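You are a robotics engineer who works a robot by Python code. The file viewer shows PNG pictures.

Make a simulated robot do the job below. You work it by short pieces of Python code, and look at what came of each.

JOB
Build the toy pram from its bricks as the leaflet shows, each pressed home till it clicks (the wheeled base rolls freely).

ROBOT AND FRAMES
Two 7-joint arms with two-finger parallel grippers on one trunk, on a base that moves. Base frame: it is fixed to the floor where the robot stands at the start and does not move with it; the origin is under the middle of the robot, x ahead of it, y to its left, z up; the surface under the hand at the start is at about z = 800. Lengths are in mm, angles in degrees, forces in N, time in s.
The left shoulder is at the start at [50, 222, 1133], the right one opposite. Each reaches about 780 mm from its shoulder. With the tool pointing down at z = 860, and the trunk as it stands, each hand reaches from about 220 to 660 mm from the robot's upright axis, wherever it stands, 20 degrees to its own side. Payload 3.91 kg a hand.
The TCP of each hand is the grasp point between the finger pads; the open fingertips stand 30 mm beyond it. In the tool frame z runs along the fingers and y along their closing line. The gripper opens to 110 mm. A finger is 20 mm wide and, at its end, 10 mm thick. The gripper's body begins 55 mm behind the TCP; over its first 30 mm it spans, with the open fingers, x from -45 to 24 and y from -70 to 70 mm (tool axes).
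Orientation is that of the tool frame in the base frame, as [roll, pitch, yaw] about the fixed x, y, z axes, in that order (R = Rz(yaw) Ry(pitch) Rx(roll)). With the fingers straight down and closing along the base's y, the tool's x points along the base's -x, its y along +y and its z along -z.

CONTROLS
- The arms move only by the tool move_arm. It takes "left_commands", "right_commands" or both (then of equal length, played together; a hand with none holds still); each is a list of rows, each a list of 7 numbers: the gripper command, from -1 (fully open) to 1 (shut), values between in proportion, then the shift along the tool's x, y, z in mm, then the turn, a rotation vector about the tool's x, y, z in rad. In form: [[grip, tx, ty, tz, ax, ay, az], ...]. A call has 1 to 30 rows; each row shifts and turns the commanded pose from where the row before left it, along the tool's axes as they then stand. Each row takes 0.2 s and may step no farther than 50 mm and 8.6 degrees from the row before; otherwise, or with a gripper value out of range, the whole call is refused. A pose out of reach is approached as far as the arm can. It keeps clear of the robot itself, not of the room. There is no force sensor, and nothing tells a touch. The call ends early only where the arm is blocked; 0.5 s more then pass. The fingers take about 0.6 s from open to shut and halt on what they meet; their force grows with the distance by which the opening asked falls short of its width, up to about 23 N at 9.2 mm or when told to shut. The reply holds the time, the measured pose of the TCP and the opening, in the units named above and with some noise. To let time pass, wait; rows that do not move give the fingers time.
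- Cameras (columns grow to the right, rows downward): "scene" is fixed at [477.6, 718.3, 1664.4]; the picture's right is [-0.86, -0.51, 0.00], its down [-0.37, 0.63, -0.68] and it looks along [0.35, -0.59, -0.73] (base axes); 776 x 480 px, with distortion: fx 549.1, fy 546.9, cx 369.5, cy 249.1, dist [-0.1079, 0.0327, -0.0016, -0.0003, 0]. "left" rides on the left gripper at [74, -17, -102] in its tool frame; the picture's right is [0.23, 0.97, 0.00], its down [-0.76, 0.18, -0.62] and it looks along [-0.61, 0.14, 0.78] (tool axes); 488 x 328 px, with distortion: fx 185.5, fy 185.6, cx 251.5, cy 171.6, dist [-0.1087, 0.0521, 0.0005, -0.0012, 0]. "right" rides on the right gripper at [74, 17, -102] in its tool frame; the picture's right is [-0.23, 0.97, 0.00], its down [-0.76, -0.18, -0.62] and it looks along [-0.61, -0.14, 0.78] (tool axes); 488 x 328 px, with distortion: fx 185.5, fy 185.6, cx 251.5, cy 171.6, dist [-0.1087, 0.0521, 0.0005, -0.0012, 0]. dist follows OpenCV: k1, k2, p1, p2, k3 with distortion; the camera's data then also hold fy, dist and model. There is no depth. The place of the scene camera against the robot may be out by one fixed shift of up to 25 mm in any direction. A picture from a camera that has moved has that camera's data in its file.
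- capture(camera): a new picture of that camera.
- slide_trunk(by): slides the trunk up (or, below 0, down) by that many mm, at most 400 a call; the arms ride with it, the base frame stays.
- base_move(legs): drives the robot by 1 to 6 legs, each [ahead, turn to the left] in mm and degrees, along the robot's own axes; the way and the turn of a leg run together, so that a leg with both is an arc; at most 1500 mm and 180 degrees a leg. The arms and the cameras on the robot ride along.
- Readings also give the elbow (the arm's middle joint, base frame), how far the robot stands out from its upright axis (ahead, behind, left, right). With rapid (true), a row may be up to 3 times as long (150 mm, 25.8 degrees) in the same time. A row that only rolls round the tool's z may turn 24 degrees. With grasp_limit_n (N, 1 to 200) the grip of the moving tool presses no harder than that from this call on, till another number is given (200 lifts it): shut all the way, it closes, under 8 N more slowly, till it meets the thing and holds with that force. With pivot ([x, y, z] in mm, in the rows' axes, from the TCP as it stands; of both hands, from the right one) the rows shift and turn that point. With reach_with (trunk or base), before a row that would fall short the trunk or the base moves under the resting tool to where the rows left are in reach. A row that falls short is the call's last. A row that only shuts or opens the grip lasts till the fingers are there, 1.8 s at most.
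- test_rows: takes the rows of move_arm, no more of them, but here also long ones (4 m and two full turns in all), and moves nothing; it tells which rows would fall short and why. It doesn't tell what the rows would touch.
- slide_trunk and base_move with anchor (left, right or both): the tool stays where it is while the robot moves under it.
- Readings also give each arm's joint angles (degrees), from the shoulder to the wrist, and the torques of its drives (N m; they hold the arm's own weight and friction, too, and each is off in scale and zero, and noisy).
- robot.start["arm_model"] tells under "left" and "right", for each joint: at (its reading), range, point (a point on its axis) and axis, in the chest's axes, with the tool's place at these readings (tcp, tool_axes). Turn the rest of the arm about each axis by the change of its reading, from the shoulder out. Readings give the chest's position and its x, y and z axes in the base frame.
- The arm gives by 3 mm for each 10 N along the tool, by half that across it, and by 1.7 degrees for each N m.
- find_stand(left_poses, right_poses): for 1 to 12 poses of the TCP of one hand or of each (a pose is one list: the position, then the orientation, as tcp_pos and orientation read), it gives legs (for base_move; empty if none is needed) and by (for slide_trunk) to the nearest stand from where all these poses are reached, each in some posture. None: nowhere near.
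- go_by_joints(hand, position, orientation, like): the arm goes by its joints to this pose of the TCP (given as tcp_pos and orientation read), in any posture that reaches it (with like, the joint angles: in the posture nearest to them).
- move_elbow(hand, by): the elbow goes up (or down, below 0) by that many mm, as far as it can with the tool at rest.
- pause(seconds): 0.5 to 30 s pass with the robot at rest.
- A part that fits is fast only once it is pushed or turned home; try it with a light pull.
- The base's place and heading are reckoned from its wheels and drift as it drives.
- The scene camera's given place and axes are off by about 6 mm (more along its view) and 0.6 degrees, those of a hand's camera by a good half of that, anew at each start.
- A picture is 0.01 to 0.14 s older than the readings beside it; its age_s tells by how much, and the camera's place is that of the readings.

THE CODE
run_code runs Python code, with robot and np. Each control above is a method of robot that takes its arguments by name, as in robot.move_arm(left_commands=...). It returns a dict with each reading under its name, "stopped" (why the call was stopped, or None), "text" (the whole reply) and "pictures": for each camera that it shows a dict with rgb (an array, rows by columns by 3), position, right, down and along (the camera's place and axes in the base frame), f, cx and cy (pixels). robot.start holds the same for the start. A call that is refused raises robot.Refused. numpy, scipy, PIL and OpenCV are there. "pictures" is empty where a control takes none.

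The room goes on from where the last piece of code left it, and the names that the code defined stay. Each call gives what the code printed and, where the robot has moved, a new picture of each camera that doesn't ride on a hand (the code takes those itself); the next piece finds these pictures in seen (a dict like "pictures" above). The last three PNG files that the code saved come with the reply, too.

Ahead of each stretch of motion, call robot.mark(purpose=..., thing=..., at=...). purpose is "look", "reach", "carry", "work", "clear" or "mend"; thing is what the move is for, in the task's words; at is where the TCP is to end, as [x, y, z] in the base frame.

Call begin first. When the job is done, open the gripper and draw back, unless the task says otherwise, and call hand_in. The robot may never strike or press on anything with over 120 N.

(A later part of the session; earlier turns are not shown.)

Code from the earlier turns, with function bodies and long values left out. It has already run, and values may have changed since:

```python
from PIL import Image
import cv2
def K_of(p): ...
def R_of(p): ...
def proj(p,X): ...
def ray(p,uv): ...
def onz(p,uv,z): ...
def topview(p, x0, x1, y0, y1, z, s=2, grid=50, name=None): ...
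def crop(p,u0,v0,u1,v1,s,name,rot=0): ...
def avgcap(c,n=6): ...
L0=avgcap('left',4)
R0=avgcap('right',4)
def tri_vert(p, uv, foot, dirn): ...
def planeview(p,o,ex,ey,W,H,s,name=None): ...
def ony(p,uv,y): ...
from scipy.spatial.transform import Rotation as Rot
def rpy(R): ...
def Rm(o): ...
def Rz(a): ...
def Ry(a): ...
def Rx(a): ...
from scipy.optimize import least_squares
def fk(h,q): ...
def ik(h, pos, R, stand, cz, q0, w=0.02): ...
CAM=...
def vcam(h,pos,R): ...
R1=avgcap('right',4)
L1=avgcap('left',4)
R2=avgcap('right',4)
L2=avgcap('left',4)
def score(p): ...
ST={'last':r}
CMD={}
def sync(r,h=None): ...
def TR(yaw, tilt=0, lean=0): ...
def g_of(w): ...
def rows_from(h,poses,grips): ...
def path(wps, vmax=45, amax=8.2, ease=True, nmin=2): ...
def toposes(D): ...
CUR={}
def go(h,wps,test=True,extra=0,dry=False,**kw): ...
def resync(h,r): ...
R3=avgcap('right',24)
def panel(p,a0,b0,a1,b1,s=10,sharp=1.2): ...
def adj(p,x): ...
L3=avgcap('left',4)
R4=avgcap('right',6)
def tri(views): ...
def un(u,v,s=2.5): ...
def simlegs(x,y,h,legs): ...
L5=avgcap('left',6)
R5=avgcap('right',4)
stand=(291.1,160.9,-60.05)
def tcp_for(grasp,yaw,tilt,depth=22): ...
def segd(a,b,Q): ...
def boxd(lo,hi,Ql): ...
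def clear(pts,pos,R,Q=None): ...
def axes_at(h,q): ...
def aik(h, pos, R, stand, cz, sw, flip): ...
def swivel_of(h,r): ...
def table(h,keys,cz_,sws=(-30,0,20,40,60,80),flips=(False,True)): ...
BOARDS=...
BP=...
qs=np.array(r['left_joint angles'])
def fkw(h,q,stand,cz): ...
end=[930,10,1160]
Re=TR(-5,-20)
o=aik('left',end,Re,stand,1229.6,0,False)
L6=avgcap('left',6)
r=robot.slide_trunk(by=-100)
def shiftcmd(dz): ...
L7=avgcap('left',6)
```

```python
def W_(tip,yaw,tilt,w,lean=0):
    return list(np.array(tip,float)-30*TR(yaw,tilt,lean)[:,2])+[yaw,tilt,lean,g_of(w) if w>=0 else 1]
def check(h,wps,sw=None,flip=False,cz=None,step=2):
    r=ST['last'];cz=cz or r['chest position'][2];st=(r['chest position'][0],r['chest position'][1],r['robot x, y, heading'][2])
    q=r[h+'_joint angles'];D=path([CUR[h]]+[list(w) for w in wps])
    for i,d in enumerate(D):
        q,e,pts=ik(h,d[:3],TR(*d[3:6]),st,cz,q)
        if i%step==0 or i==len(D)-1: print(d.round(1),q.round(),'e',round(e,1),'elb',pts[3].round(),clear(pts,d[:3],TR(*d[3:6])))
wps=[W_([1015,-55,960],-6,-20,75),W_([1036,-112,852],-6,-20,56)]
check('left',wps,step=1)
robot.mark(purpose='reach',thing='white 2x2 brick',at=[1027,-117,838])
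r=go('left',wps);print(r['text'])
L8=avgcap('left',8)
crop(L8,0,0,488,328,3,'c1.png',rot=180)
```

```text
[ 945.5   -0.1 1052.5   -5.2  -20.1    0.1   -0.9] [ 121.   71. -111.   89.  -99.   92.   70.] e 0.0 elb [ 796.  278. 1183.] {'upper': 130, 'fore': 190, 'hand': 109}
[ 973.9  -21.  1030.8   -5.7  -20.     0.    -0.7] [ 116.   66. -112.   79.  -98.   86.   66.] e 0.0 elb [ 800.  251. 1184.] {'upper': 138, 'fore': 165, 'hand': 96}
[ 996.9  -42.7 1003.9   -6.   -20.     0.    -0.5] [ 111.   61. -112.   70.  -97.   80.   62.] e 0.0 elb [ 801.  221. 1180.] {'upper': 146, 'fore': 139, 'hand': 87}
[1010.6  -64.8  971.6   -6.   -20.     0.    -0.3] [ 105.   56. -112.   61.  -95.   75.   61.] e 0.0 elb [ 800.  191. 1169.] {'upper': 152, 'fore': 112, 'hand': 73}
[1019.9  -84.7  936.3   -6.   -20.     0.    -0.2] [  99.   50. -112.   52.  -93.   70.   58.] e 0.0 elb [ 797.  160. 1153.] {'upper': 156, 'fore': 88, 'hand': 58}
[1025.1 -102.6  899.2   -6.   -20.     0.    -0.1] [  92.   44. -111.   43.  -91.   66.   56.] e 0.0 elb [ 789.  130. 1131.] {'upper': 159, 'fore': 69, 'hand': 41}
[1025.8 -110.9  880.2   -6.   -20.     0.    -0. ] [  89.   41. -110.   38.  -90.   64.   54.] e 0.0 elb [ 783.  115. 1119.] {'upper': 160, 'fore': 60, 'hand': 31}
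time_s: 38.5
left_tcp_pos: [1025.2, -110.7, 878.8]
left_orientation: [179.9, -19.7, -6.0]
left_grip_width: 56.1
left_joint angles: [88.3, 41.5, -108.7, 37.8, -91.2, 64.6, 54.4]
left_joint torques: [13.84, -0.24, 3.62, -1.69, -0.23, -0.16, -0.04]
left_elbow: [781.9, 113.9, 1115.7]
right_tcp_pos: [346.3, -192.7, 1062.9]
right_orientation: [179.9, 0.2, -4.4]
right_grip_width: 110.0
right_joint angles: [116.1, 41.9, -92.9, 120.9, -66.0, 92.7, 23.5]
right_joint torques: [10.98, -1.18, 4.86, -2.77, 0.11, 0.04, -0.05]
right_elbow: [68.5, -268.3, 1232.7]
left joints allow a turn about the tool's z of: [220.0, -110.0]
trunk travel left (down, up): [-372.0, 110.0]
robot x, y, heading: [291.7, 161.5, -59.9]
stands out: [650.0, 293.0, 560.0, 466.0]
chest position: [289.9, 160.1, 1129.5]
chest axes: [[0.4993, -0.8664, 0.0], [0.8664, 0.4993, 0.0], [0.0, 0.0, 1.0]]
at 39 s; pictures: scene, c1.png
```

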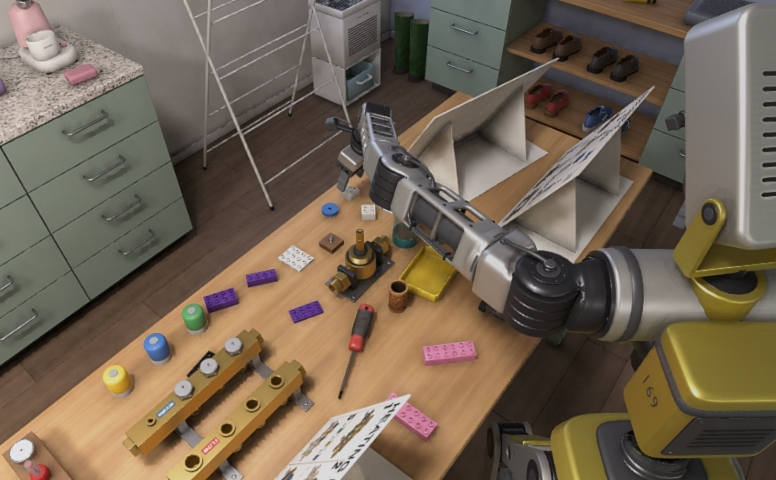

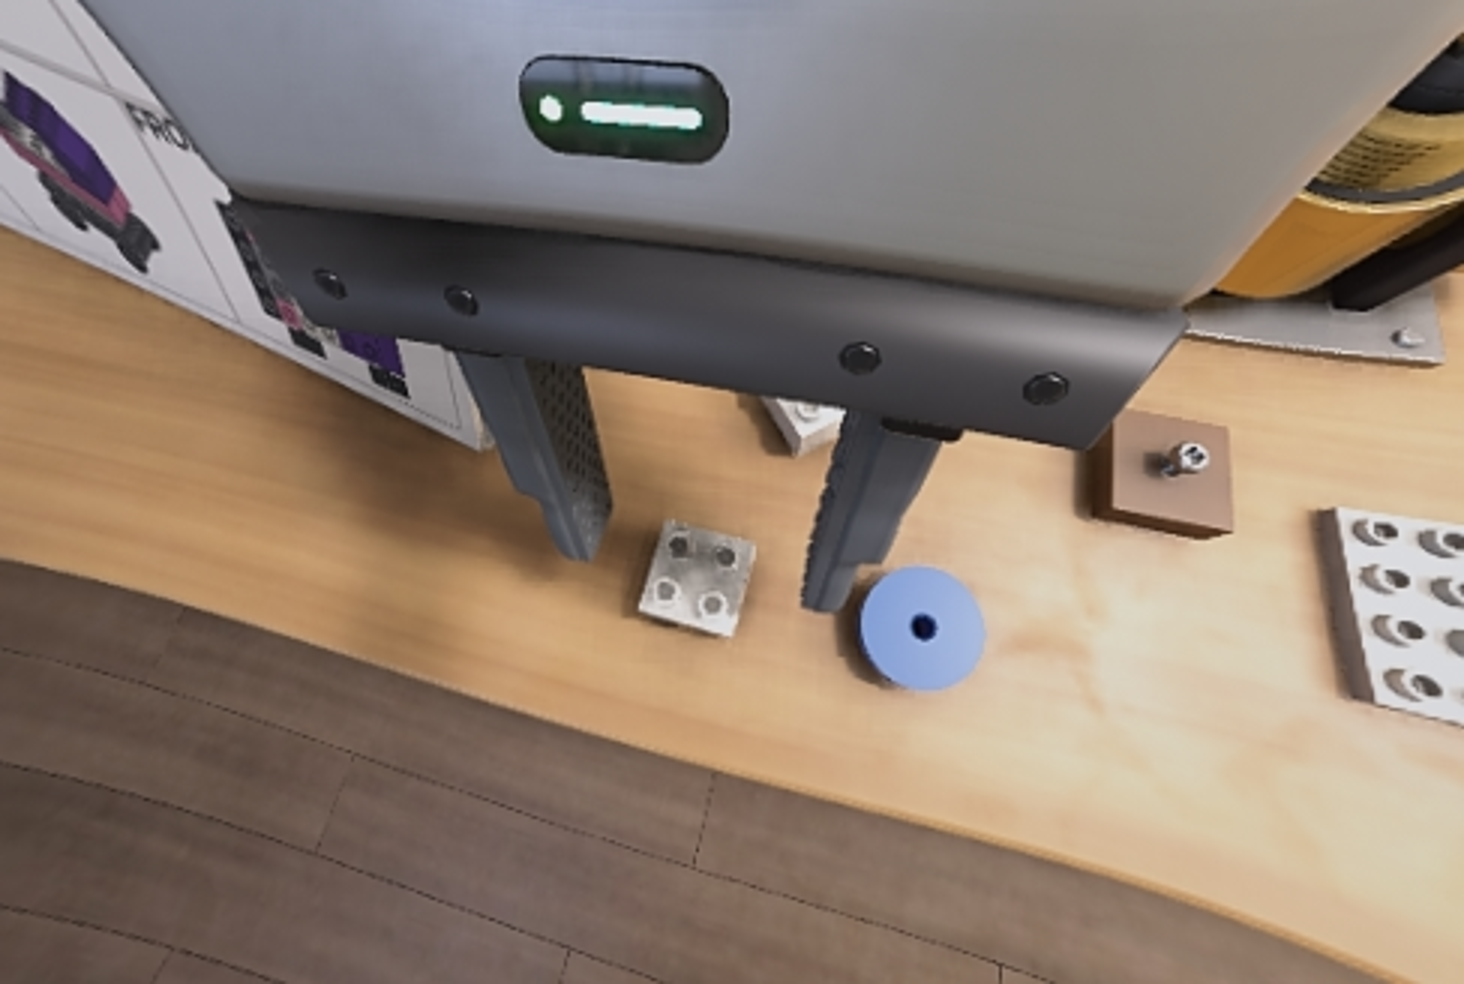

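```python
from scipy.ndimage import map_coordinates,gaussian_filter
def snap(h,n=8):
    rs=[robot.capture(camera=h) for i in range(n)]
    ps=[x['pictures'][h] for x in rs]
    p=dict(ps[0]);p['rgbf']=np.mean([q['rgb'].astype(np.float32) for q in ps],0);p['rgb']=np.clip(p['rgbf']+.5,0,255).astype(np.uint8)
    for k in ['position','right','down','along']: p[k]=np.mean([q[k] for q in ps],0)
    p['h']=h;p['w']=np.mean([x[h+'_grip_width'] for x in rs]) if h+'_grip_width' in rs[0] else ST['last'][h+'_grip_width']
    if h+'_tcp_pos' in rs[0]:
        p['tcp']=np.mean([x[h+'_tcp_pos'] for x in rs],0);p['Rt']=Rot.from_matrix([Rm(x[h+'_orientation']) for x in rs]).mean().as_matrix()
        p['sd']=np.std([x[h+'_tcp_pos'] for x in rs],0)
    return p
L8=snap('left',12);print(L8.keys());print(L8.get('tcp'),L8.get('sd'),L8['w'])
MOUNT={}
for h in ['left','right']:
    p=snap(h,12) if h=='right' else L8
    if 'tcp' in p:
        MOUNT[h]=(p['Rt'].T@(p['position']-p['tcp']),R_of(p)@p['Rt']);print(MOUNT[h])
```

```text
dict_keys(['position', 'right', 'down', 'along', 'f', 'cx', 'cy', 'fy', 'dist', 'model', 'age_s', 'rgb', 'rgbf', 'h', 'w'])
None None 56.1
at 39 s; pictures: none, as the robot has not moved
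```

```python
print(r['pictures'].keys());x=robot.capture(camera='left');print(x.keys(),x['text'])
ps=[robot.capture(camera='left')['pictures']['left'] for i in range(10)]
print(np.array([p['position'] for p in ps]));print(np.array([p['along'] for p in ps]).std(0)*57.3)
for h,pp,rr in [('left',L0,robot.start),('right',R0,robot.start),('left',L8,r)]:
    Rt=Rm(rr[h+'_orientation']);print(h,Rt.T@(pp['position']-np.array(rr[h+'_tcp_pos'])));print(np.array2string(R_of(pp)@Rt,precision=4))
```

```text
dict_keys([])
dict_keys(['stopped', 'text', 'taken', 'pictures']) taken
[[1062.7  -99.  1000.3]
 [1062.7  -99.  1000.3]
 [1062.7  -99.  1000.3]
 [1062.7  -99.  1000.3]
 [1062.7  -99.  1000.3]
 [1062.7  -99.  1000.3]
 [1062.7  -99.  1000.3]
 [1062.7  -99.  1000.3]
 [1062.7  -99.  1000.3]
 [1062.7  -99.  1000.3]]
[0. 0. 0.]
left [  74.   -16.7 -103.1]
[[ 0.2294  0.9733  0.0003]
 [-0.7612  0.1796 -0.6232]
 [-0.6066  0.1427  0.7821]]
right [  71.95   18.05 -103.09]
[[-0.2282  0.9736 -0.0004]
 [-0.7617 -0.1788 -0.6228]
 [-0.6064 -0.1418  0.7824]]
left [  74.92  -15.38 -102.26]
[[ 0.2289  0.9734  0.001 ]
 [-0.7606  0.1795 -0.624 ]
 [-0.6076  0.1421  0.7814]]
at 39 s; pictures: none, as the robot has not moved
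```

```python
pairs=[('L0',L0,[399.9,238.8,1069.6],[-180,0,-180]),('L1',L1,[400.0,239.4,1169.4],[-180,-0.1,-180]),('L2',L2,[574.9,328.2,1169.5],[-180,0,-157.4]),('L3',L3,[574.8,328.3,1169.5],[-180,0,-157.4]),('L5',L5,[697.8,-66.0,1169.1],[180,0.1,120]),('L6',L6,[931.2,9.2,1160.1],[179.9,-20,-5.2]),('L7',L7,[930.1,10.4,1061.8],[-179.9,-20.1,-5]),('L8',L8,[1025.2,-110.7,878.8],[179.9,-19.7,-6.0]),
('R0',R0,[461.1,-61.2,1054.9],[179.9,0.1,179.9]),('R1',R1,[461.7,-61.8,1155.6],[179.9,0,179.9]),('R2',R2,[746.7,74.4,1155.2],[179.9,0,-157.6]),('R3',R3,[937.1,-279,1066],[-180,19.9,-10.3]),('R4',R4,[657.3,-35.1,1163.6],[179.4,0,78.3]),('R5',R5,[346,-193,1164],[179.9,0.1,-4.4])]
for n,pp,t,o in pairs:
    Rt=Rm(o);h='left' if n[0]=='L' else 'right'
    Rn=np.linalg.svd(CAM[h][1]);Rn=Rn[0]@Rn[2]
    print(n,Rt.T@(pp['position']-np.array(t)),'world',pp['position']-np.array(t)-Rt@CAM[h][0],np.degrees(Rot.from_matrix(Rn.T@R_of(pp)@Rt).as_rotvec()))
x=robot.test_rows(left_commands=[[0,0,0,0,0,0,0]]);print(x.keys())
```

```text
L0 [  74.   -16.7 -103.1] world [0.  0.3 1.1] [-0.02 -0.01  0.05]
L1 [  74.28  -16.7  -102.77] world [-0.28  0.3   0.77] [-0.01 -0.01 -0.11]
L2 [  72.79  -17.69 -104.7 ] world [ 1.38 -0.17  2.7 ] [-0.05 -0.15 -0.09]
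L3 [  72.79  -17.69 -104.7 ] world [ 1.38 -0.17  2.7 ] [-0.05 -0.14 -0.08]
L5 [  73.92  -17.95 -104.23] world [-0.79 -0.54  2.23] [-0.06 -0.21 -0.03]
L6 [  74.15  -17.64 -102.23] world [0.12 0.63 0.27] [-0.21 -0.03  0.08]
L7 [  73.78  -16.73 -101.82] world [-0.16 -0.26 -0.25] [ 0.03  0.12 -0.28]
L8 [  74.92  -15.38 -102.26] world [ 0.6  -1.69  0.55] [-0.04  0.05  0.02]
R0 [  71.95   18.05 -103.09] world [2.05 1.05 1.1 ] [ 0.03 -0.04  0.02]
R1 [  73.73   17.95 -100.07] world [ 0.27  0.95 -1.93] [-0.02  0.01  0.13]
R2 [  71.21   18.71 -101.87] world [ 1.93  2.65 -0.13] [0.03 0.05 0.03]
R3 [  73.2    16.21 -102.65] world [-0.38  0.88  0.88] [ 0.1  -0.09  0.19]
R4 [  74.38   16.52 -103.53] world [-0.41  0.47  1.53] [-0.1   0.03 -0.04]
R5 [  74.95   17.26 -101.8 ] world [ 0.93 -0.34 -0.2 ] [-0.04 -0.09 -0.08]
dict_keys(['stopped', 'text', 'every row is in reach', 'pictures'])
at 39 s; pictures: scene
```

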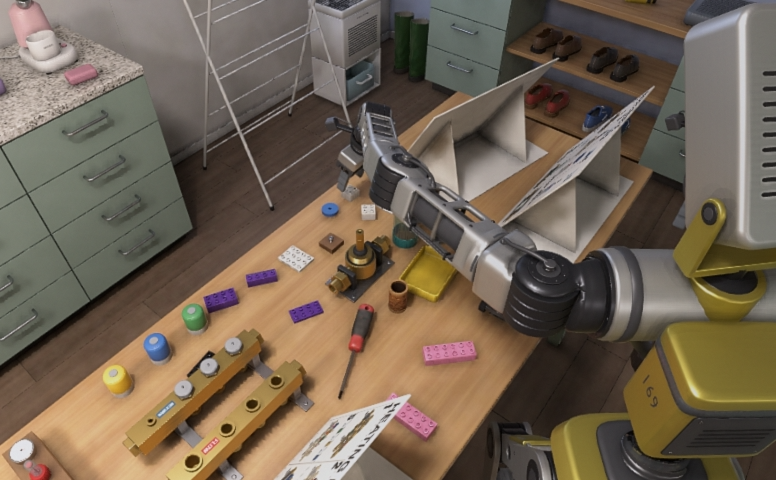

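```python
def orth(M): u,s,vt=np.linalg.svd(M);return u@vt
MN={h:(CAM[h][0].copy(),orth(CAM[h][1])) for h in CAM}
MC={'left':np.zeros(6),'right':np.zeros(6)}   # mount corrections in tool frame
def mkview(p,h,tcp,ori,w,cmd=None):
    v=dict(p);v['h']=h;v['w']=w
    if 'rgbf' not in v: v['rgbf']=v['rgb'].astype(np.float32)
    Rc=R_of(p).T@MN[h][1];pc=p['position']-Rc@MN[h][0]
    Ps=[pc,np.array(tcp,float)];Rs=[Rc,Rm(ori)]
    if cmd is not None: Ps.append(cmd[0]);Rs.append(cmd[1])
    v['tcp']=np.mean(Ps,0);v['Rt']=Rot.from_matrix(Rs).mean().as_matrix();v['raw']=(np.array(Ps),Rs)
    return v
def camof(v,mc=None,dv=None):
    h=v['h'];mc=MC[h] if mc is None else mc
    t,Rt=v['tcp'],v['Rt']
    if dv is not None: t=t+dv[:3];Rt=Rot.from_rotvec(np.radians(dv[3:])).as_matrix()@Rt
    c={k:v[k] for k in ['f','fy','cx','cy','dist','rgb']}
    c['position']=t+Rt@(MN[h][0]+mc[:3]);c['right'],c['down'],c['along']=MN[h][1]@Rot.from_rotvec(np.radians(mc[3:])).as_matrix().T@Rt.T
    c['tcp']=t;c['Rt']=Rt
    return c
def look(h,n=8,usecmd=True):
    p=snap(h,n);r=ST['last'];return mkview(p,h,r[h+'_tcp_pos'],r[h+'_orientation'],r[h+'_grip_width'],CMD[h] if usecmd else None)
DIM=dict(p=16.,gap=0.1,H=19.2,hp=6.4,rs=4.8,hs=4.0,rh=3.0)
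def prism_edges(V,F):
    # V verts, F faces (ccw from outside) -> list of (a,b,n1,n2)
    V=np.array(V,float);c=V.mean(0);N=[];E={}
    for i,f in enumerate(F):
        n=np.cross(V[f[1]]-V[f[0]],V[f[2]]-V[f[1]]);n/=np.linalg.norm(n)
        if n@(V[f[0]]-c)<0:n=-n
        N.append(n)
        for a,b in zip(f,f[1:]+f[:1]):E.setdefault((min(a,b),max(a,b)),[]).append(i)
    return [(V[a],V[b],N[fs[0]],N[fs[1]]) for (a,b),fs in E.items()],[(n,n@V[f[0]]) for n,f in zip(N,F)]
def extrude(prof,y0,y1):
    n=len(prof);V=[[x,y0,z] for x,z in prof]+[[x,y1,z] for x,z in prof]
    return prism_edges(V,[list(range(n)),list(range(n,2*n))]+[[i,(i+1)%n,n+(i+1)%n,n+i] for i in range(n)])
def boxm(lo,hi): return extrude([(lo[0],lo[2]),(hi[0],lo[2]),(hi[0],hi[2]),(lo[0],hi[2])],lo[1],hi[1])
def model(kind,D=None,step=2.0):
    # local frame: origin bottom centre; nx along x, ny along y
    D=D or DIM;nx,ny,t=kind;a=nx*D['p']/2-D['gap'];b=ny*D['p']/2-D['gap']
    h={'b':D['H'],'p':D['hp'],'s':D['H'],'base':D.get('hb',10)}[t]
    if t=='s': E,Pl=extrude([(-a,0),(a,0),(a,D.get('lip',3.5)),(0,h),(-a,h)],-b,b)
    else: E,Pl=boxm([-a,-b,0],[a,b,h])
    S=[((i-(nx-1)/2)*D['p'],(j-(ny-1)/2)*D['p']) for i in range(nx if t!='s' else 1) for j in range(ny)]
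    X=[];T=[];N1=[];N2=[];K=[]
    for ei,(A_,B_,n1,n2) in enumerate(E):
        L=np.linalg.norm(B_-A_);n=int(max(1,round({'b':1,'p':1,'s':1,'base':1}[t]*NS.setdefault((kind,ei),max(1,round((L-3)/step))))))
        for s in (np.arange(n)+.5)/n:
            X.append(A_+(B_-A_)*(1.5/L+s*(1-3/L)));T.append((B_-A_)/L);N1.append(n1);N2.append(n2)
            K.append(0 if max(n1[2],n2[2])>0.5 else (2 if min(n1[2],n2[2])<-0.5 else 1))
    for sx,sy in S:
        for rr,k in [(D['rs'],3),(D['rh'],4)]:
            for an in np.arange(0,360,30):
                c,s=np.cos(np.radians(an)),np.sin(np.radians(an))
                X.append([sx+rr*c,sy+rr*s,h+D['hs']]);T.append([-s,c,0]);N1.append([0,0,1]);N2.append([c,s,0] if k==3 else [-c,-s,0]);K.append(k)
    return dict(X=np.array(X,float),T=np.array(T,float),N1=np.array(N1,float),N2=np.array(N2,float),K=np.array(K),planes=Pl,studs=S,h=h,edges=E)
NS={}
def hits(o,X,planes,eps=0.3):
    d=X-o;L=np.linalg.norm(d,axis=1);t0=np.zeros(len(X));t1=1-eps/L
    for n,c in planes:
        den=d@n;num=c-o@n
        with np.errstate(all='ignore'): t=num/den
        t0=np.where(den<0,np.maximum(t0,t),t0);t1=np.where(den>0,np.minimum(t1,t),t1)
        t1=np.where((np.abs(den)<1e-12)&(num<0),-1,t1)
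    return t0<t1
def grip_planes(w,m=1.2):
    out=[boxm([-45,-75,-135],[26+m,75,-53+m])[1]]
    for s in [1,-1]:
        for (ya,yb,za,zb) in [(w/2-m*0.7,w/2+10+m,5,30+m),(w/2-m*.7,w/2+17+m,-56,12)]:
            out.append(boxm([-10-m,min(s*ya,s*yb),za],[10+m,max(s*ya,s*yb),zb])[1])
    return out
def poseR(x): return Rz(x[3])@(Ry(x[4])@Rx(x[5]) if len(x)>4 else np.eye(3))
def visible(c,v,objs,i,kinds,extra=()):
    m,t,R=objs[i];X=m['X']@R.T+t;o=c['position'];d=o-X;d/=np.linalg.norm(d,axis=1,keepdims=True)
    f1=np.sum(m['N1']@R.T*d,1);f2=np.sum(m['N2']@R.T*d,1)
    ok=((f1>0.03)|(f2>0.03))&np.isin(m['K'],kinds)
    for j,(m2,t2,R2) in enumerate(objs):
        ok&=~hits(R2.T@(o-t2),(X-t2)@R2,[(n,c_+(0.6 if j!=i else -0.05)) for n,c_ in m2['planes']],1.2 if j!=i else 0.3)
    # studs hide edges behind them
    for j,(m2,t2,R2) in enumerate(objs):
        ol=R2.T@(o-t2);Xl=(X-t2)@R2;S=np.array(m2['studs'])
        for zz in [m2['h']+DIM['hs'],m2['h']+DIM['hs']/2]:
            tt=(zz-ol[2])/(Xl[:,2]-ol[2]);Q=ol[:2]+tt[:,None]*(Xl[:,:2]-ol[:2])
            near=np.linalg.norm(Q[:,None]-S[None],axis=2).min(1)<DIM['rs']+0.9
            ok&=~(near&(tt>0)&(tt<0.995))
    for pl in grip_planes(v['w']): ok&=~hits(c['Rt'].T@(o-c['tcp']),(X-c['tcp'])@c['Rt'],pl,0.0)
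    for (t2,R2,w2) in extra:
        for pl in grip_planes(w2,2.5): ok&=~hits(R2.T@(o-t2),(X-t2)@R2,pl,0.0)
    uv=proj(c,X);ok&=(uv[:,0]>3)&(uv[:,0]<484)&(uv[:,1]>3)&(uv[:,1]<324)
    return ok,(f1>0.03)&(f2>0.03)
def search(v,uv,nn,rng):
    if 'lin' not in v:
        im=v['rgbf'];v['lin']=im
    s=np.arange(-rng-1,rng+1.01,0.25);tn=np.c_[-nn[:,1],nn[:,0]]
    prof=0
    for k in [-0.7,0,0.7]:
        Q=uv[:,None]+s[None,:,None]*nn[:,None]+k*tn[:,None]
        prof=prof+np.stack([map_coordinates(v['lin'][...,ch],[Q[...,1],Q[...,0]],order=1,mode='nearest') for ch in range(3)],-1)/3
    g=np.linalg.norm(prof[:,4:]-prof[:,:-4],axis=2);s2=s[2:-2]
    g=gaussian_filter(g,(0,1.0));gw=g*np.exp(-0.5*(s2/(0.7*rng))**2)
    lm=np.zeros_like(g,bool);lm[:,1:-1]=(g[:,1:-1]>=g[:,:-2])&(g[:,1:-1]>g[:,2:])
    k=np.argmax(gw*lm,1);ok=lm[np.arange(len(k)),k];k=np.clip(k,1,len(s2)-2);ar=np.arange(len(k))
    a,b,c=g[ar,k-1],g[ar,k],g[ar,k+1];off=s2[k]+0.25*np.clip(0.5*(a-c)/(a-2*b+c-1e-9),-1,1)
    return off,np.where(ok,np.clip((b-4)/25,0,1),0)
def fit(x0,build,prior=None,rngs=(4,3,2,1.5,1.5),kinds=(0,1,2),verbose=True,kw={0:1,1:0.8,2:0.5,3:0.5,4:0.5}):
    # build(x)-> list of (view,cam,[(model,t,R)],[active idx],extra)
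    x=np.array(x0,float)
    for rng in rngs:
        obs=[]
        for vi,(v,c,objs,act,extra) in enumerate(build(x)):
            for i in act:
                m,t,R=objs[i];ok,cr=visible(c,v,objs,i,m.get('kinds',kinds),extra);idx=np.where(ok)[0]
                if not len(idx):continue
                X=m['X'][idx]@R.T+t;uv=proj(c,X);tn=proj(c,X+0.3*m['T'][idx]@R.T)-uv;tn/=np.linalg.norm(tn,axis=1,keepdims=True)+1e-9
                nn=np.c_[tn[:,1],-tn[:,0]];off,wt=search(v,uv,nn,rng)
                wt=np.sqrt(wt)*np.array([kw[k] for k in m['K'][idx]])
                obs.append((vi,i,idx,uv+off[:,None]*nn,nn,wt))
        def res(x,raw=False):
            B=build(x);out=[]
            for vi,i,idx,q,nn,wt in obs:
                c=B[vi][1];m,t,R=B[vi][2][i];e=np.sum((proj(c,m['X'][idx]@R.T+t)-q)*nn,1)
                if raw: out.append(e[wt>0.3]);continue
                sc=0.25*rng;out.append(wt*np.sign(e)*sc*np.sqrt(np.log1p((e/sc)**2))/0.6)
            if raw: return np.concatenate(out)
            return np.concatenate(out+([prior(x)] if prior else []))
        s=least_squares(res,x,diff_step=None,max_nfev=12,x_scale=1.0);x=s.x
    e=res(x,True)
    try: sd=np.sqrt(np.diag(np.linalg.inv(s.jac.T@s.jac+1e-9*np.eye(len(x)))))
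    except: sd=None
    if verbose: print('fit n',len(e),'mad',round(1.48*np.median(np.abs(e)),2))
    return x,sd
def overlay(B,s=8,pad=14,name=None,gam=0.8,kinds=(0,1,2,3),rot=True,size=None):
    tiles=[]
    for v,c,objs,act,extra in B:
        pts=[]
        for i in act:
            m,t,R=objs[i];ok,_=visible(c,v,objs,i,kinds,extra);pts.append(proj(c,m['X'][ok]@R.T+t))
        al=np.vstack(pts)
        if not len(al):continue
        u0,v0=np.floor(np.maximum(al.min(0)-pad,0)).astype(int);u1,v1=np.ceil(np.minimum(al.max(0)+pad,[488,328])).astype(int)
        s_=s if size is None else max(1,int(size/max(u1-u0,v1-v0)))
        im=cv2.resize((255*(v['rgbf'][v0:v1,u0:u1]/255)**gam).astype(np.uint8),None,fx=s_,fy=s_,interpolation=cv2.INTER_CUBIC)
        for k,pp in enumerate(pts):
            for q in pp: cv2.circle(im,tuple((((q-[u0,v0]+.5)*s_-.5)*16).astype(int).tolist()),16,[(0,255,0),(255,0,0),(0,200,255),(255,255,0)][k%4],-1,cv2.LINE_AA,4)
        tiles.append(im[::-1,::-1] if rot else im)
    H=max(t.shape[0] for t in tiles);im=np.hstack([np.pad(t,((0,H-t.shape[0]),(0,4),(0,0))) for t in tiles])
    if name: Image.fromarray(np.ascontiguousarray(im)).save(name)
    return im
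V5=mkview(L5,'left',[697.8,-66.0,1169.1],[180,0.1,120],110);V6=mkview(L6,'left',[931.2,9.2,1160.1],[179.9,-20,-5.2],110)
V7=mkview(L7,'left',[930.1,10.4,1061.8],[-179.9,-20.1,-5],110);V8=look('left',10)
KIND=dict(w2=(2,2,'b'),w1=(2,2,'b'),plate=(3,4,'p'),slope=(2,4,'s'),purple=(2,4,'b'),pplate=(2,4,'p'),black=(1,4,'p'),grey=(2,2,'b'),pk1=(6,2,'b'),pk2=(6,2,'b'))
OBJ=dict(w2=[1036,-118,-6],w1=[963,-80,33],plate=[1023,120,-94],slope=[1051,204,-41],purple=[1083,297,-35],pplate=[922,224,-34],black=[1015,428,2])
names=list(OBJ);VS=[V5,V6,V7,V8]
def build(x):
    zt=x[0];mc=x[1:7];D=dict(DIM,p=x[7],H=x[8],hp=x[9]);ob=x[10:10+3*len(names)].reshape(-1,3);dv=x[10+3*len(names):].reshape(-1,6)
    key=tuple(x[7:10])
    if key not in MCACHE: MCACHE[key]={k:model(k,D,3) for k in set(KIND[n] for n in names)}
    objs=[(MCACHE[key][KIND[n]],np.array([o[0],o[1],zt]),Rz(o[2])) for n,o in zip(names,ob)]
    return [(v,camof(v,mc,d),objs,range(len(objs)),()) for v,d in zip(VS,dv)]
MCACHE={}
x0=np.r_[800,np.zeros(6),16,19.2,6.4,np.array([OBJ[n] for n in names],float).ravel(),np.zeros(6*len(VS))]
def prior(x):
    dv=x[10+3*len(names):].reshape(-1,6)
    return np.r_[x[1:4]/2.5,x[4:7]/0.35,(x[7]-16)/0.5,(x[8]-19.2)/2,(x[9]-6.4)/2,(dv/[.8,.8,.8,.12,.12,.12]).ravel()]
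import time;t0=time.time()
x,sd=fit(x0,build,prior,rngs=(4,3,2,1.5));print(time.time()-t0)
print('zt',x[0],sd[0],'mc',x[1:7],sd[1:7],'dims',x[7:10],sd[7:10]);print(dict(zip(names,x[10:31].reshape(-1,3).round(1).tolist())));print(x[31:].reshape(-1,6))
B=build(x);overlay(B[2:3],s=4,name='c1.png',kinds=(0,1,2));overlay(B[3:4],s=5,name='c2.png',kinds=(0,1,2,3));
```

```text
fit n 1608 mad 0.28
17.13309407234192
zt 798.3643836034217 2.8503042786009507 mc [-0.79  0.39 -0.18  0.13  0.18  0.11] [1.35 1.14 2.47 0.11 0.15 0.26] dims [15.98 17.55  5.35] [0.06 0.48 0.52]
{'w2': [1037.5, -117.8, -9.1], 'w1': [964.4, -82.0, 32.4], 'plate': [1025.3, 121.4, -96.3], 'slope': [1054.8, 204.4, -42.2], 'purple': [1084.3, 299.0, -35.2], 'pplate': [919.9, 224.5, -33.5], 'black': [1015.2, 433.0, 3.6]}
[[ 0.07 -0.02 -0.13 -0.    0.04 -0.01]
 [-0.36 -0.26  0.41  0.01  0.03  0.03]
 [ 0.44 -0.37  0.2  -0.06 -0.05 -0.01]
 [-0.15  0.65 -0.48  0.03  0.01 -0.03]]
at 39 s; pictures: c1.png, c2.png
```

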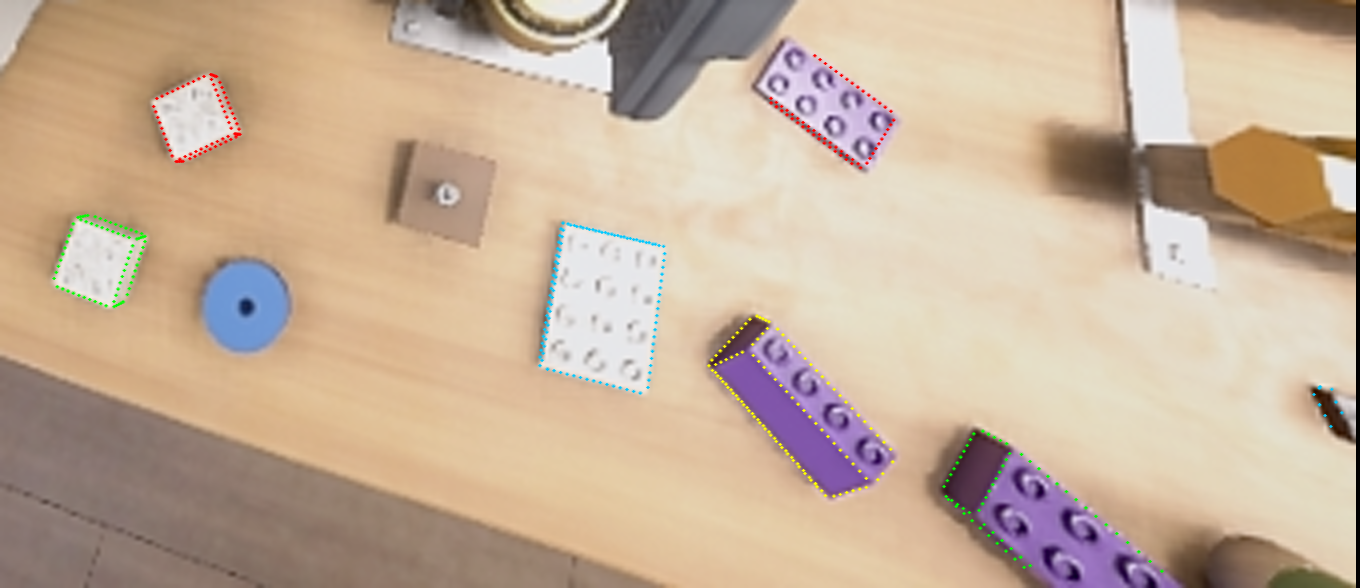

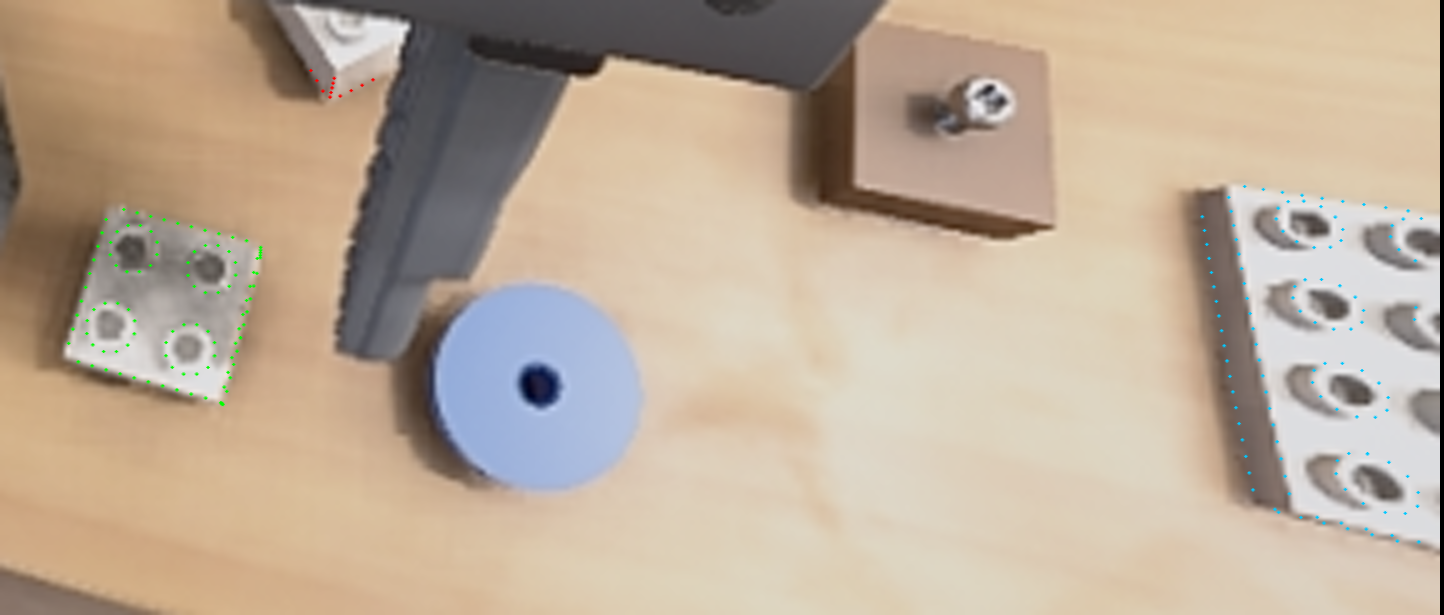

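```python
MC['left']=x[1:7].copy();ZT=x[0];OBJ.update(dict(zip(names,x[10:31].reshape(-1,3).tolist())))
def drawtool(v,boxes,u0,v0,u1,v1,s=12,gam=0.55,mc=None):
    c=camof(v,mc);im=cv2.resize((255*(v['rgbf'][v0:v1,u0:u1]/255)**gam).astype(np.uint8),None,fx=s,fy=s,interpolation=cv2.INTER_CUBIC)
    for lo,hi in boxes:
        for a,b,_,_ in boxm(lo,hi)[0]:
            Q=proj(c,c['tcp']+np.linspace(a,b,14)@c['Rt'].T)
            for q in Q: cv2.circle(im,tuple((((q-[u0,v0]+.5)*s-.5)*16).astype(int).tolist()),16,(255,0,0),-1,cv2.LINE_AA,4)
    return im[::-1,::-1]
def fb(w): return [([-10,w/2,10],[10,w/2+10,30]),([-10,-w/2-10,10],[10,-w/2,30])]
a=drawtool(V8,fb(56.1),190,115,320,175,12);b=np.hstack([drawtool(V7,fb(109.9),300,135,365,195,12),drawtool(V7,fb(109.9),140,110,205,170,12)])
Image.fromarray(np.vstack([a,b])).save('c1.png')
```

```text
at 39 s; pictures: c1.png
```

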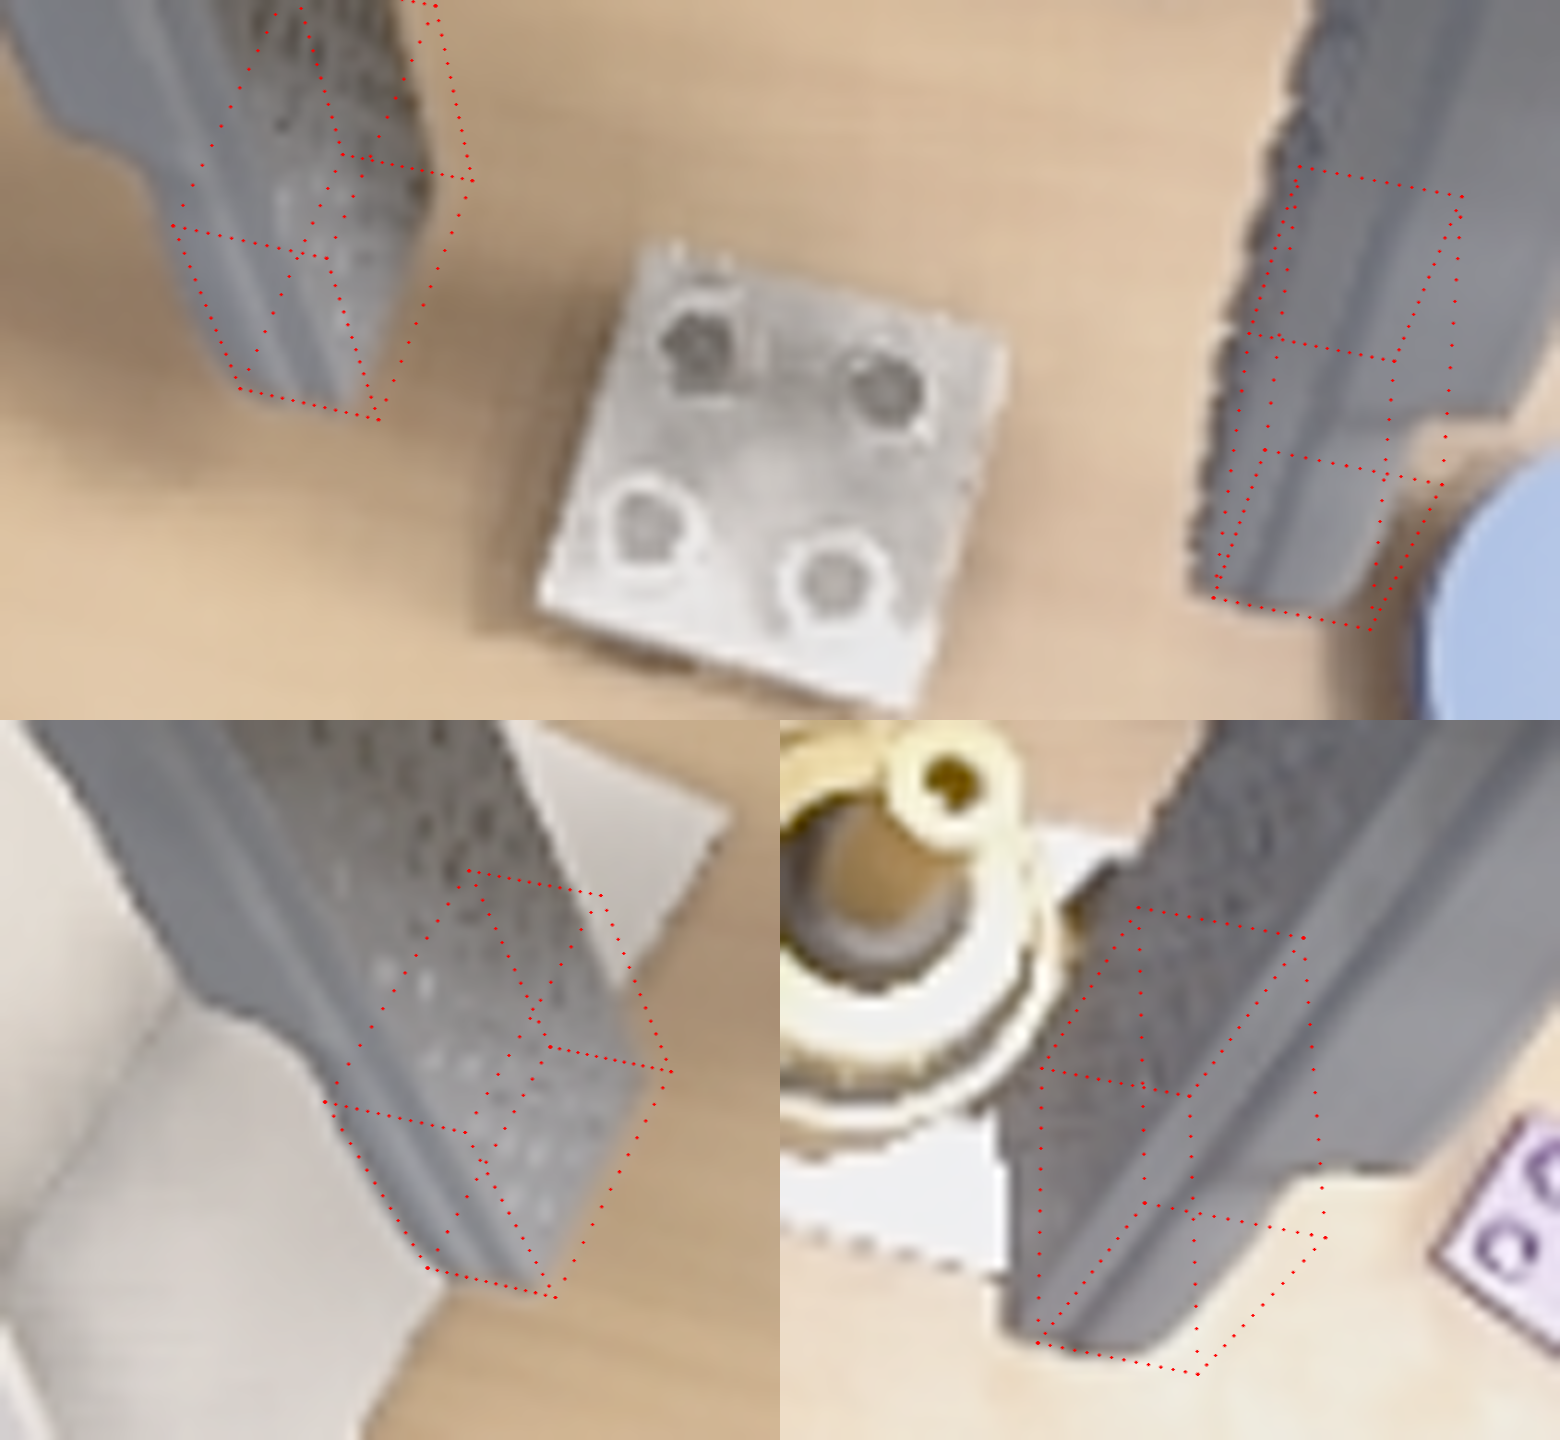

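```python
FP=[([-10,28.05,30],[320-437/12-.5,175-180/12-.5]),([10,28.05,30],[320-350/12-.5,175-412/12-.5]),([10,-28.05,30],[320-1185/12-.5,175-590/12-.5]),
    ([-10,54.95,30],[365-645/12-.5,195-345/12-.5]),([10,54.95,30],[365-538/12-.5,195-578/12-.5]),([10,-54.95,30],[205-223/12-.5,170-610/12-.5])]
vz=dict(V8,tcp=np.zeros(3),Rt=np.eye(3))
def fres(mc): return (proj(camof(vz,mc),np.array([a for a,b in FP],float))-np.array([b for a,b in FP])).ravel()
s=least_squares(lambda m:np.r_[fres(m)/0.4,(m[3:]-MC['left'][3:])/0.15],MC['left']);print(s.x,fres(s.x))
DIM.update(hs=3.6)
def prior(x):
    dv=x[10+3*len(names):].reshape(-1,6)
    return np.r_[x[1:4]/2.5,x[4:7]/0.35,(x[7]-16)/0.01,(x[8]-19.2)/.01,(x[9]-6.4)/.01,(dv/[.8,.8,.8,.12,.12,.12]).ravel(),fres(x[1:7])/0.5]
MCACHE={};x0=x.copy();x0[7:10]=[16,19.2,6.4]
x,sd=fit(x0,build,prior,rngs=(2.5,1.5))
print('zt',x[0],sd[0],'mc',x[1:7],sd[1:7]);print(dict(zip(names,x[10:31].reshape(-1,3).round(1).tolist())));print(x[31:].reshape(-1,6))
B=build(x);overlay([(B[3][0],B[3][1],B[3][2],[0],()),(B[3][0],B[3][1],B[3][2],[2],())],s=10,name='c2.png',kinds=(0,1,2,3,4),pad=8);
```

```text
[-0.53 -1.69 -0.57  0.08  0.18  0.23] [-0.74  0.3  -0.09 -0.16  0.36  0.05 -0.18 -0.3   0.59  0.41 -0.   -0.28]
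fit n 1634 mad 0.28
zt 796.2667038289467 0.9319099459896725 mc [-0.71 -1.87 -0.49  0.03  0.21  0.09] [0.42 0.35 0.52 0.09 0.12 0.16]
{'w2': [1037.7, -116.6, -9.2], 'w1': [964.3, -80.8, 32.5], 'plate': [1025.5, 123.3, -96.2], 'slope': [1055.1, 206.4, -42.1], 'purple': [1084.6, 301.1, -35.2], 'pplate': [919.7, 226.7, -33.5], 'black': [1015.4, 435.7, 3.6]}
[[ 0.55  0.82 -0.32  0.05  0.04  0.05]
 [-0.6  -0.33  0.74  0.03  0.05  0.04]
 [ 0.2  -0.48  0.33 -0.05 -0.03  0.  ]
 [-0.16 -0.02 -0.75 -0.    0.01 -0.03]]
at 39 s; pictures: c2.png
```

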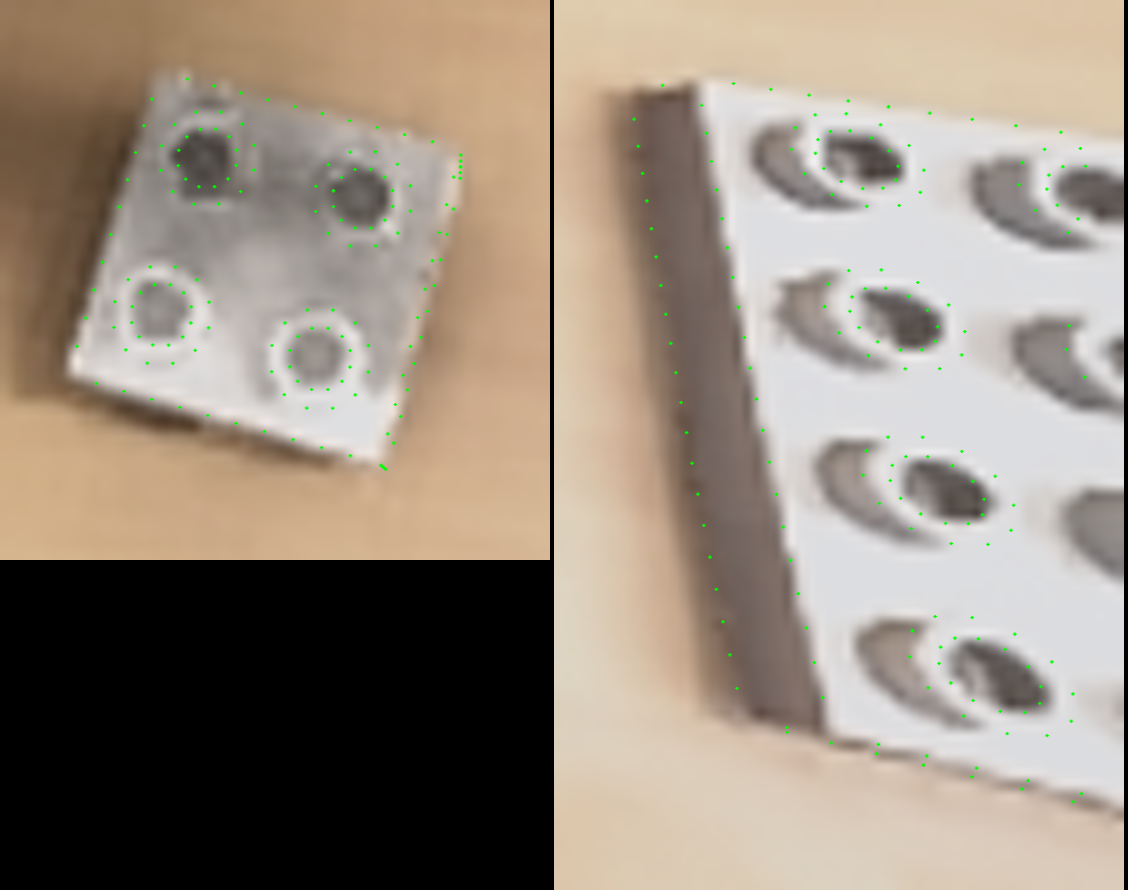

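```python
MC['left']=x[1:7].copy();ZT=796.8;OBJ.update(dict(zip(names,x[10:31].reshape(-1,3).tolist())))
off=CMD['left'][0]-B[3][1]['tcp'];print(off)
tip=np.array([1037.7+1.5,-116.6-0.25,806.3])+off
w1_=W_(tip+[0,0,14],-9,-20,52);w2_=W_(tip,-9,-20,50)
check('left',[w1_,w2_],step=1)
r=go('left',[w1_,w2_],vmax=22);print(r['left_tcp_pos'],r['left_orientation'],CMD['left'][0])
def grip(h,w,**kw):
    g=g_of(w) if w>=0 else 1.
    r=robot.move_arm(**{h+'_commands':[[g,0,0,0,0,0,0]]},**kw);ST['last']=r;CUR[h][6]=g
    if r['stopped']: print('STOPPED',r['stopped'])
    return r
V9=look('left',6)
r=grip('left',-1);print(r['text'])
V10=look('left',8)
Image.fromarray(np.hstack([drawtool(v,fb(v['w']),205,105,305,195,7,gam=0.8) for v in [V9,V10]])).save('c1.png')
```

```text
[0.39 0.41 1.49]
[1029.1 -114.5  858.4   -8.7  -20.     0.     0. ] [  85.   39. -108.   33.  -90.   62.   49.] e 0.0 elb [ 778.  105. 1103.] {'upper': 161, 'fore': 56, 'hand': 27}
[1029.5 -114.8  836.    -9.   -20.     0.     0.1] [  82.   37. -107.   28.  -89.   60.   47.] e 0.0 elb [ 772.   96. 1088.] {'upper': 161, 'fore': 51, 'hand': 23}
[1027.9, -115.9, 832.5] [179.5, -19.9, -8.8] [1029.45 -114.84  835.98]
time_s: 40.7
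left_tcp_pos: [1028.2, -116.1, 832.6]
left_orientation: [179.6, -19.7, -8.9]
left_grip_width: 30.7
left_joint angles: [81.4, 36.8, -106.5, 28.1, -88.6, 59.4, 47.1]
left_joint torques: [14.15, 0.98, 2.45, -1.78, -0.21, -0.22, 0.02]
left_elbow: [772.6, 96.7, 1090.2]
right_tcp_pos: [346.3, -192.7, 1062.9]
right_orientation: [179.9, 0.2, -4.4]
right_grip_width: 110.0
right_joint angles: [116.1, 41.9, -92.9, 120.9, -66.0, 92.7, 23.5]
right_joint torques: [11.44, -0.96, 5.18, -2.33, 0.21, 0.05, -0.04]
right_elbow: [68.5, -268.3, 1232.7]
left joints allow a turn about the tool's z of: [220.0, -120.0]
trunk travel left (down, up): [-372.0, 110.0]
robot x, y, heading: [291.7, 161.5, -59.9]
stands out: [654.0, 293.0, 561.0, 466.0]
chest position: [289.9, 160.0, 1129.5]
chest axes: [[0.4993, -0.8664, -0.0001], [0.8664, 0.4993, 0.0], [0.0, 0.0, 1.0]]
at 41 s; pictures: scene, c1.png
```

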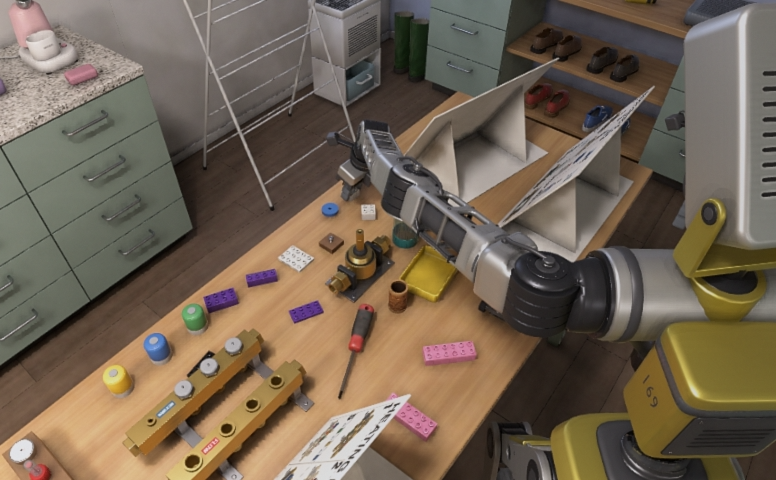

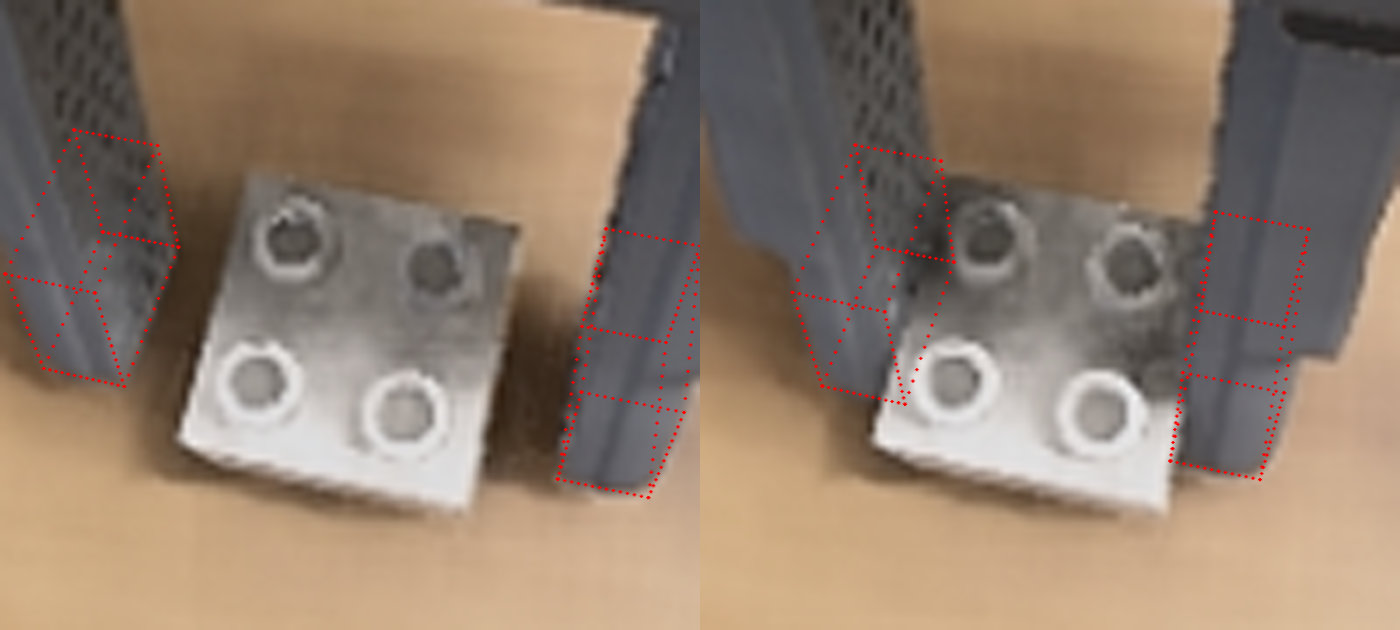

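```python
names=['w2'];VS=[V7,V8,V9]
def build(x):
    D=dict(DIM,rs=x[4],rh=x[5],gap=x[6]);key=tuple(x[4:7])
    if key not in MCACHE: MCACHE[key]=model(KIND['w2'],D,1.5)
    objs=[(MCACHE[key],x[:3],Rz(x[3]))]
    return [(v,camof(v,None,d),objs,[0],()) for v,d in zip(VS,x[7:].reshape(-1,6))]
MCACHE={}
x,sd=fit(np.r_[1037.7,-116.6,796.5,-9,4.8,3,0.1,np.zeros(18)],build,lambda x:np.r_[(x[7:].reshape(-1,6)/[.8,.8,.8,.12,.12,.12]).ravel(),(x[6]-0.1)/0.3],kinds=(0,1,2,3,4),rngs=(2.5,1.5,1.2))
print(x[:7],sd[:7]);print(x[7:].reshape(-1,6));B=build(x);overlay(B,s=8,name='c1.png',kinds=(0,1,2,3,4),pad=6)
c=B[2][1];print('tool',c['tcp'],'tip',c['tcp']+30*c['Rt'][:,2],'low corner',c['tcp']+c['Rt']@[-10,0,30],'brick in tool',c['Rt'].T@(x[:3]-c['tcp']))
print(V9['raw'][0],V10['raw'][0])
```

```text
fit n 406 mad 0.35
[1037.7  -116.58  796.28   -9.52    4.54    2.87   -0.02] [0.52 0.56 1.43 0.41 0.17 0.14 0.14]
[[ 0.19 -0.38  0.27 -0.05 -0.03 -0.01]
 [-0.08  0.17 -0.22  0.01  0.    0.  ]
 [-0.11  0.21 -0.05 -0.    0.    0.  ]]
tool [1028.61 -115.27  834.59] tip [1038.7  -117.02  806.39] low corner [1029.41 -115.57  802.97] brick in tool [-4.44 -0.34 39.14]
[[1028.83 -115.69  835.42]
 [1027.9  -115.9   832.5 ]
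 [1029.45 -114.84  835.98]] [[1028.79 -115.45  834.79]
 [1028.2  -116.1   832.6 ]
 [1029.45 -114.84  835.98]]
at 41 s; pictures: c1.png
```

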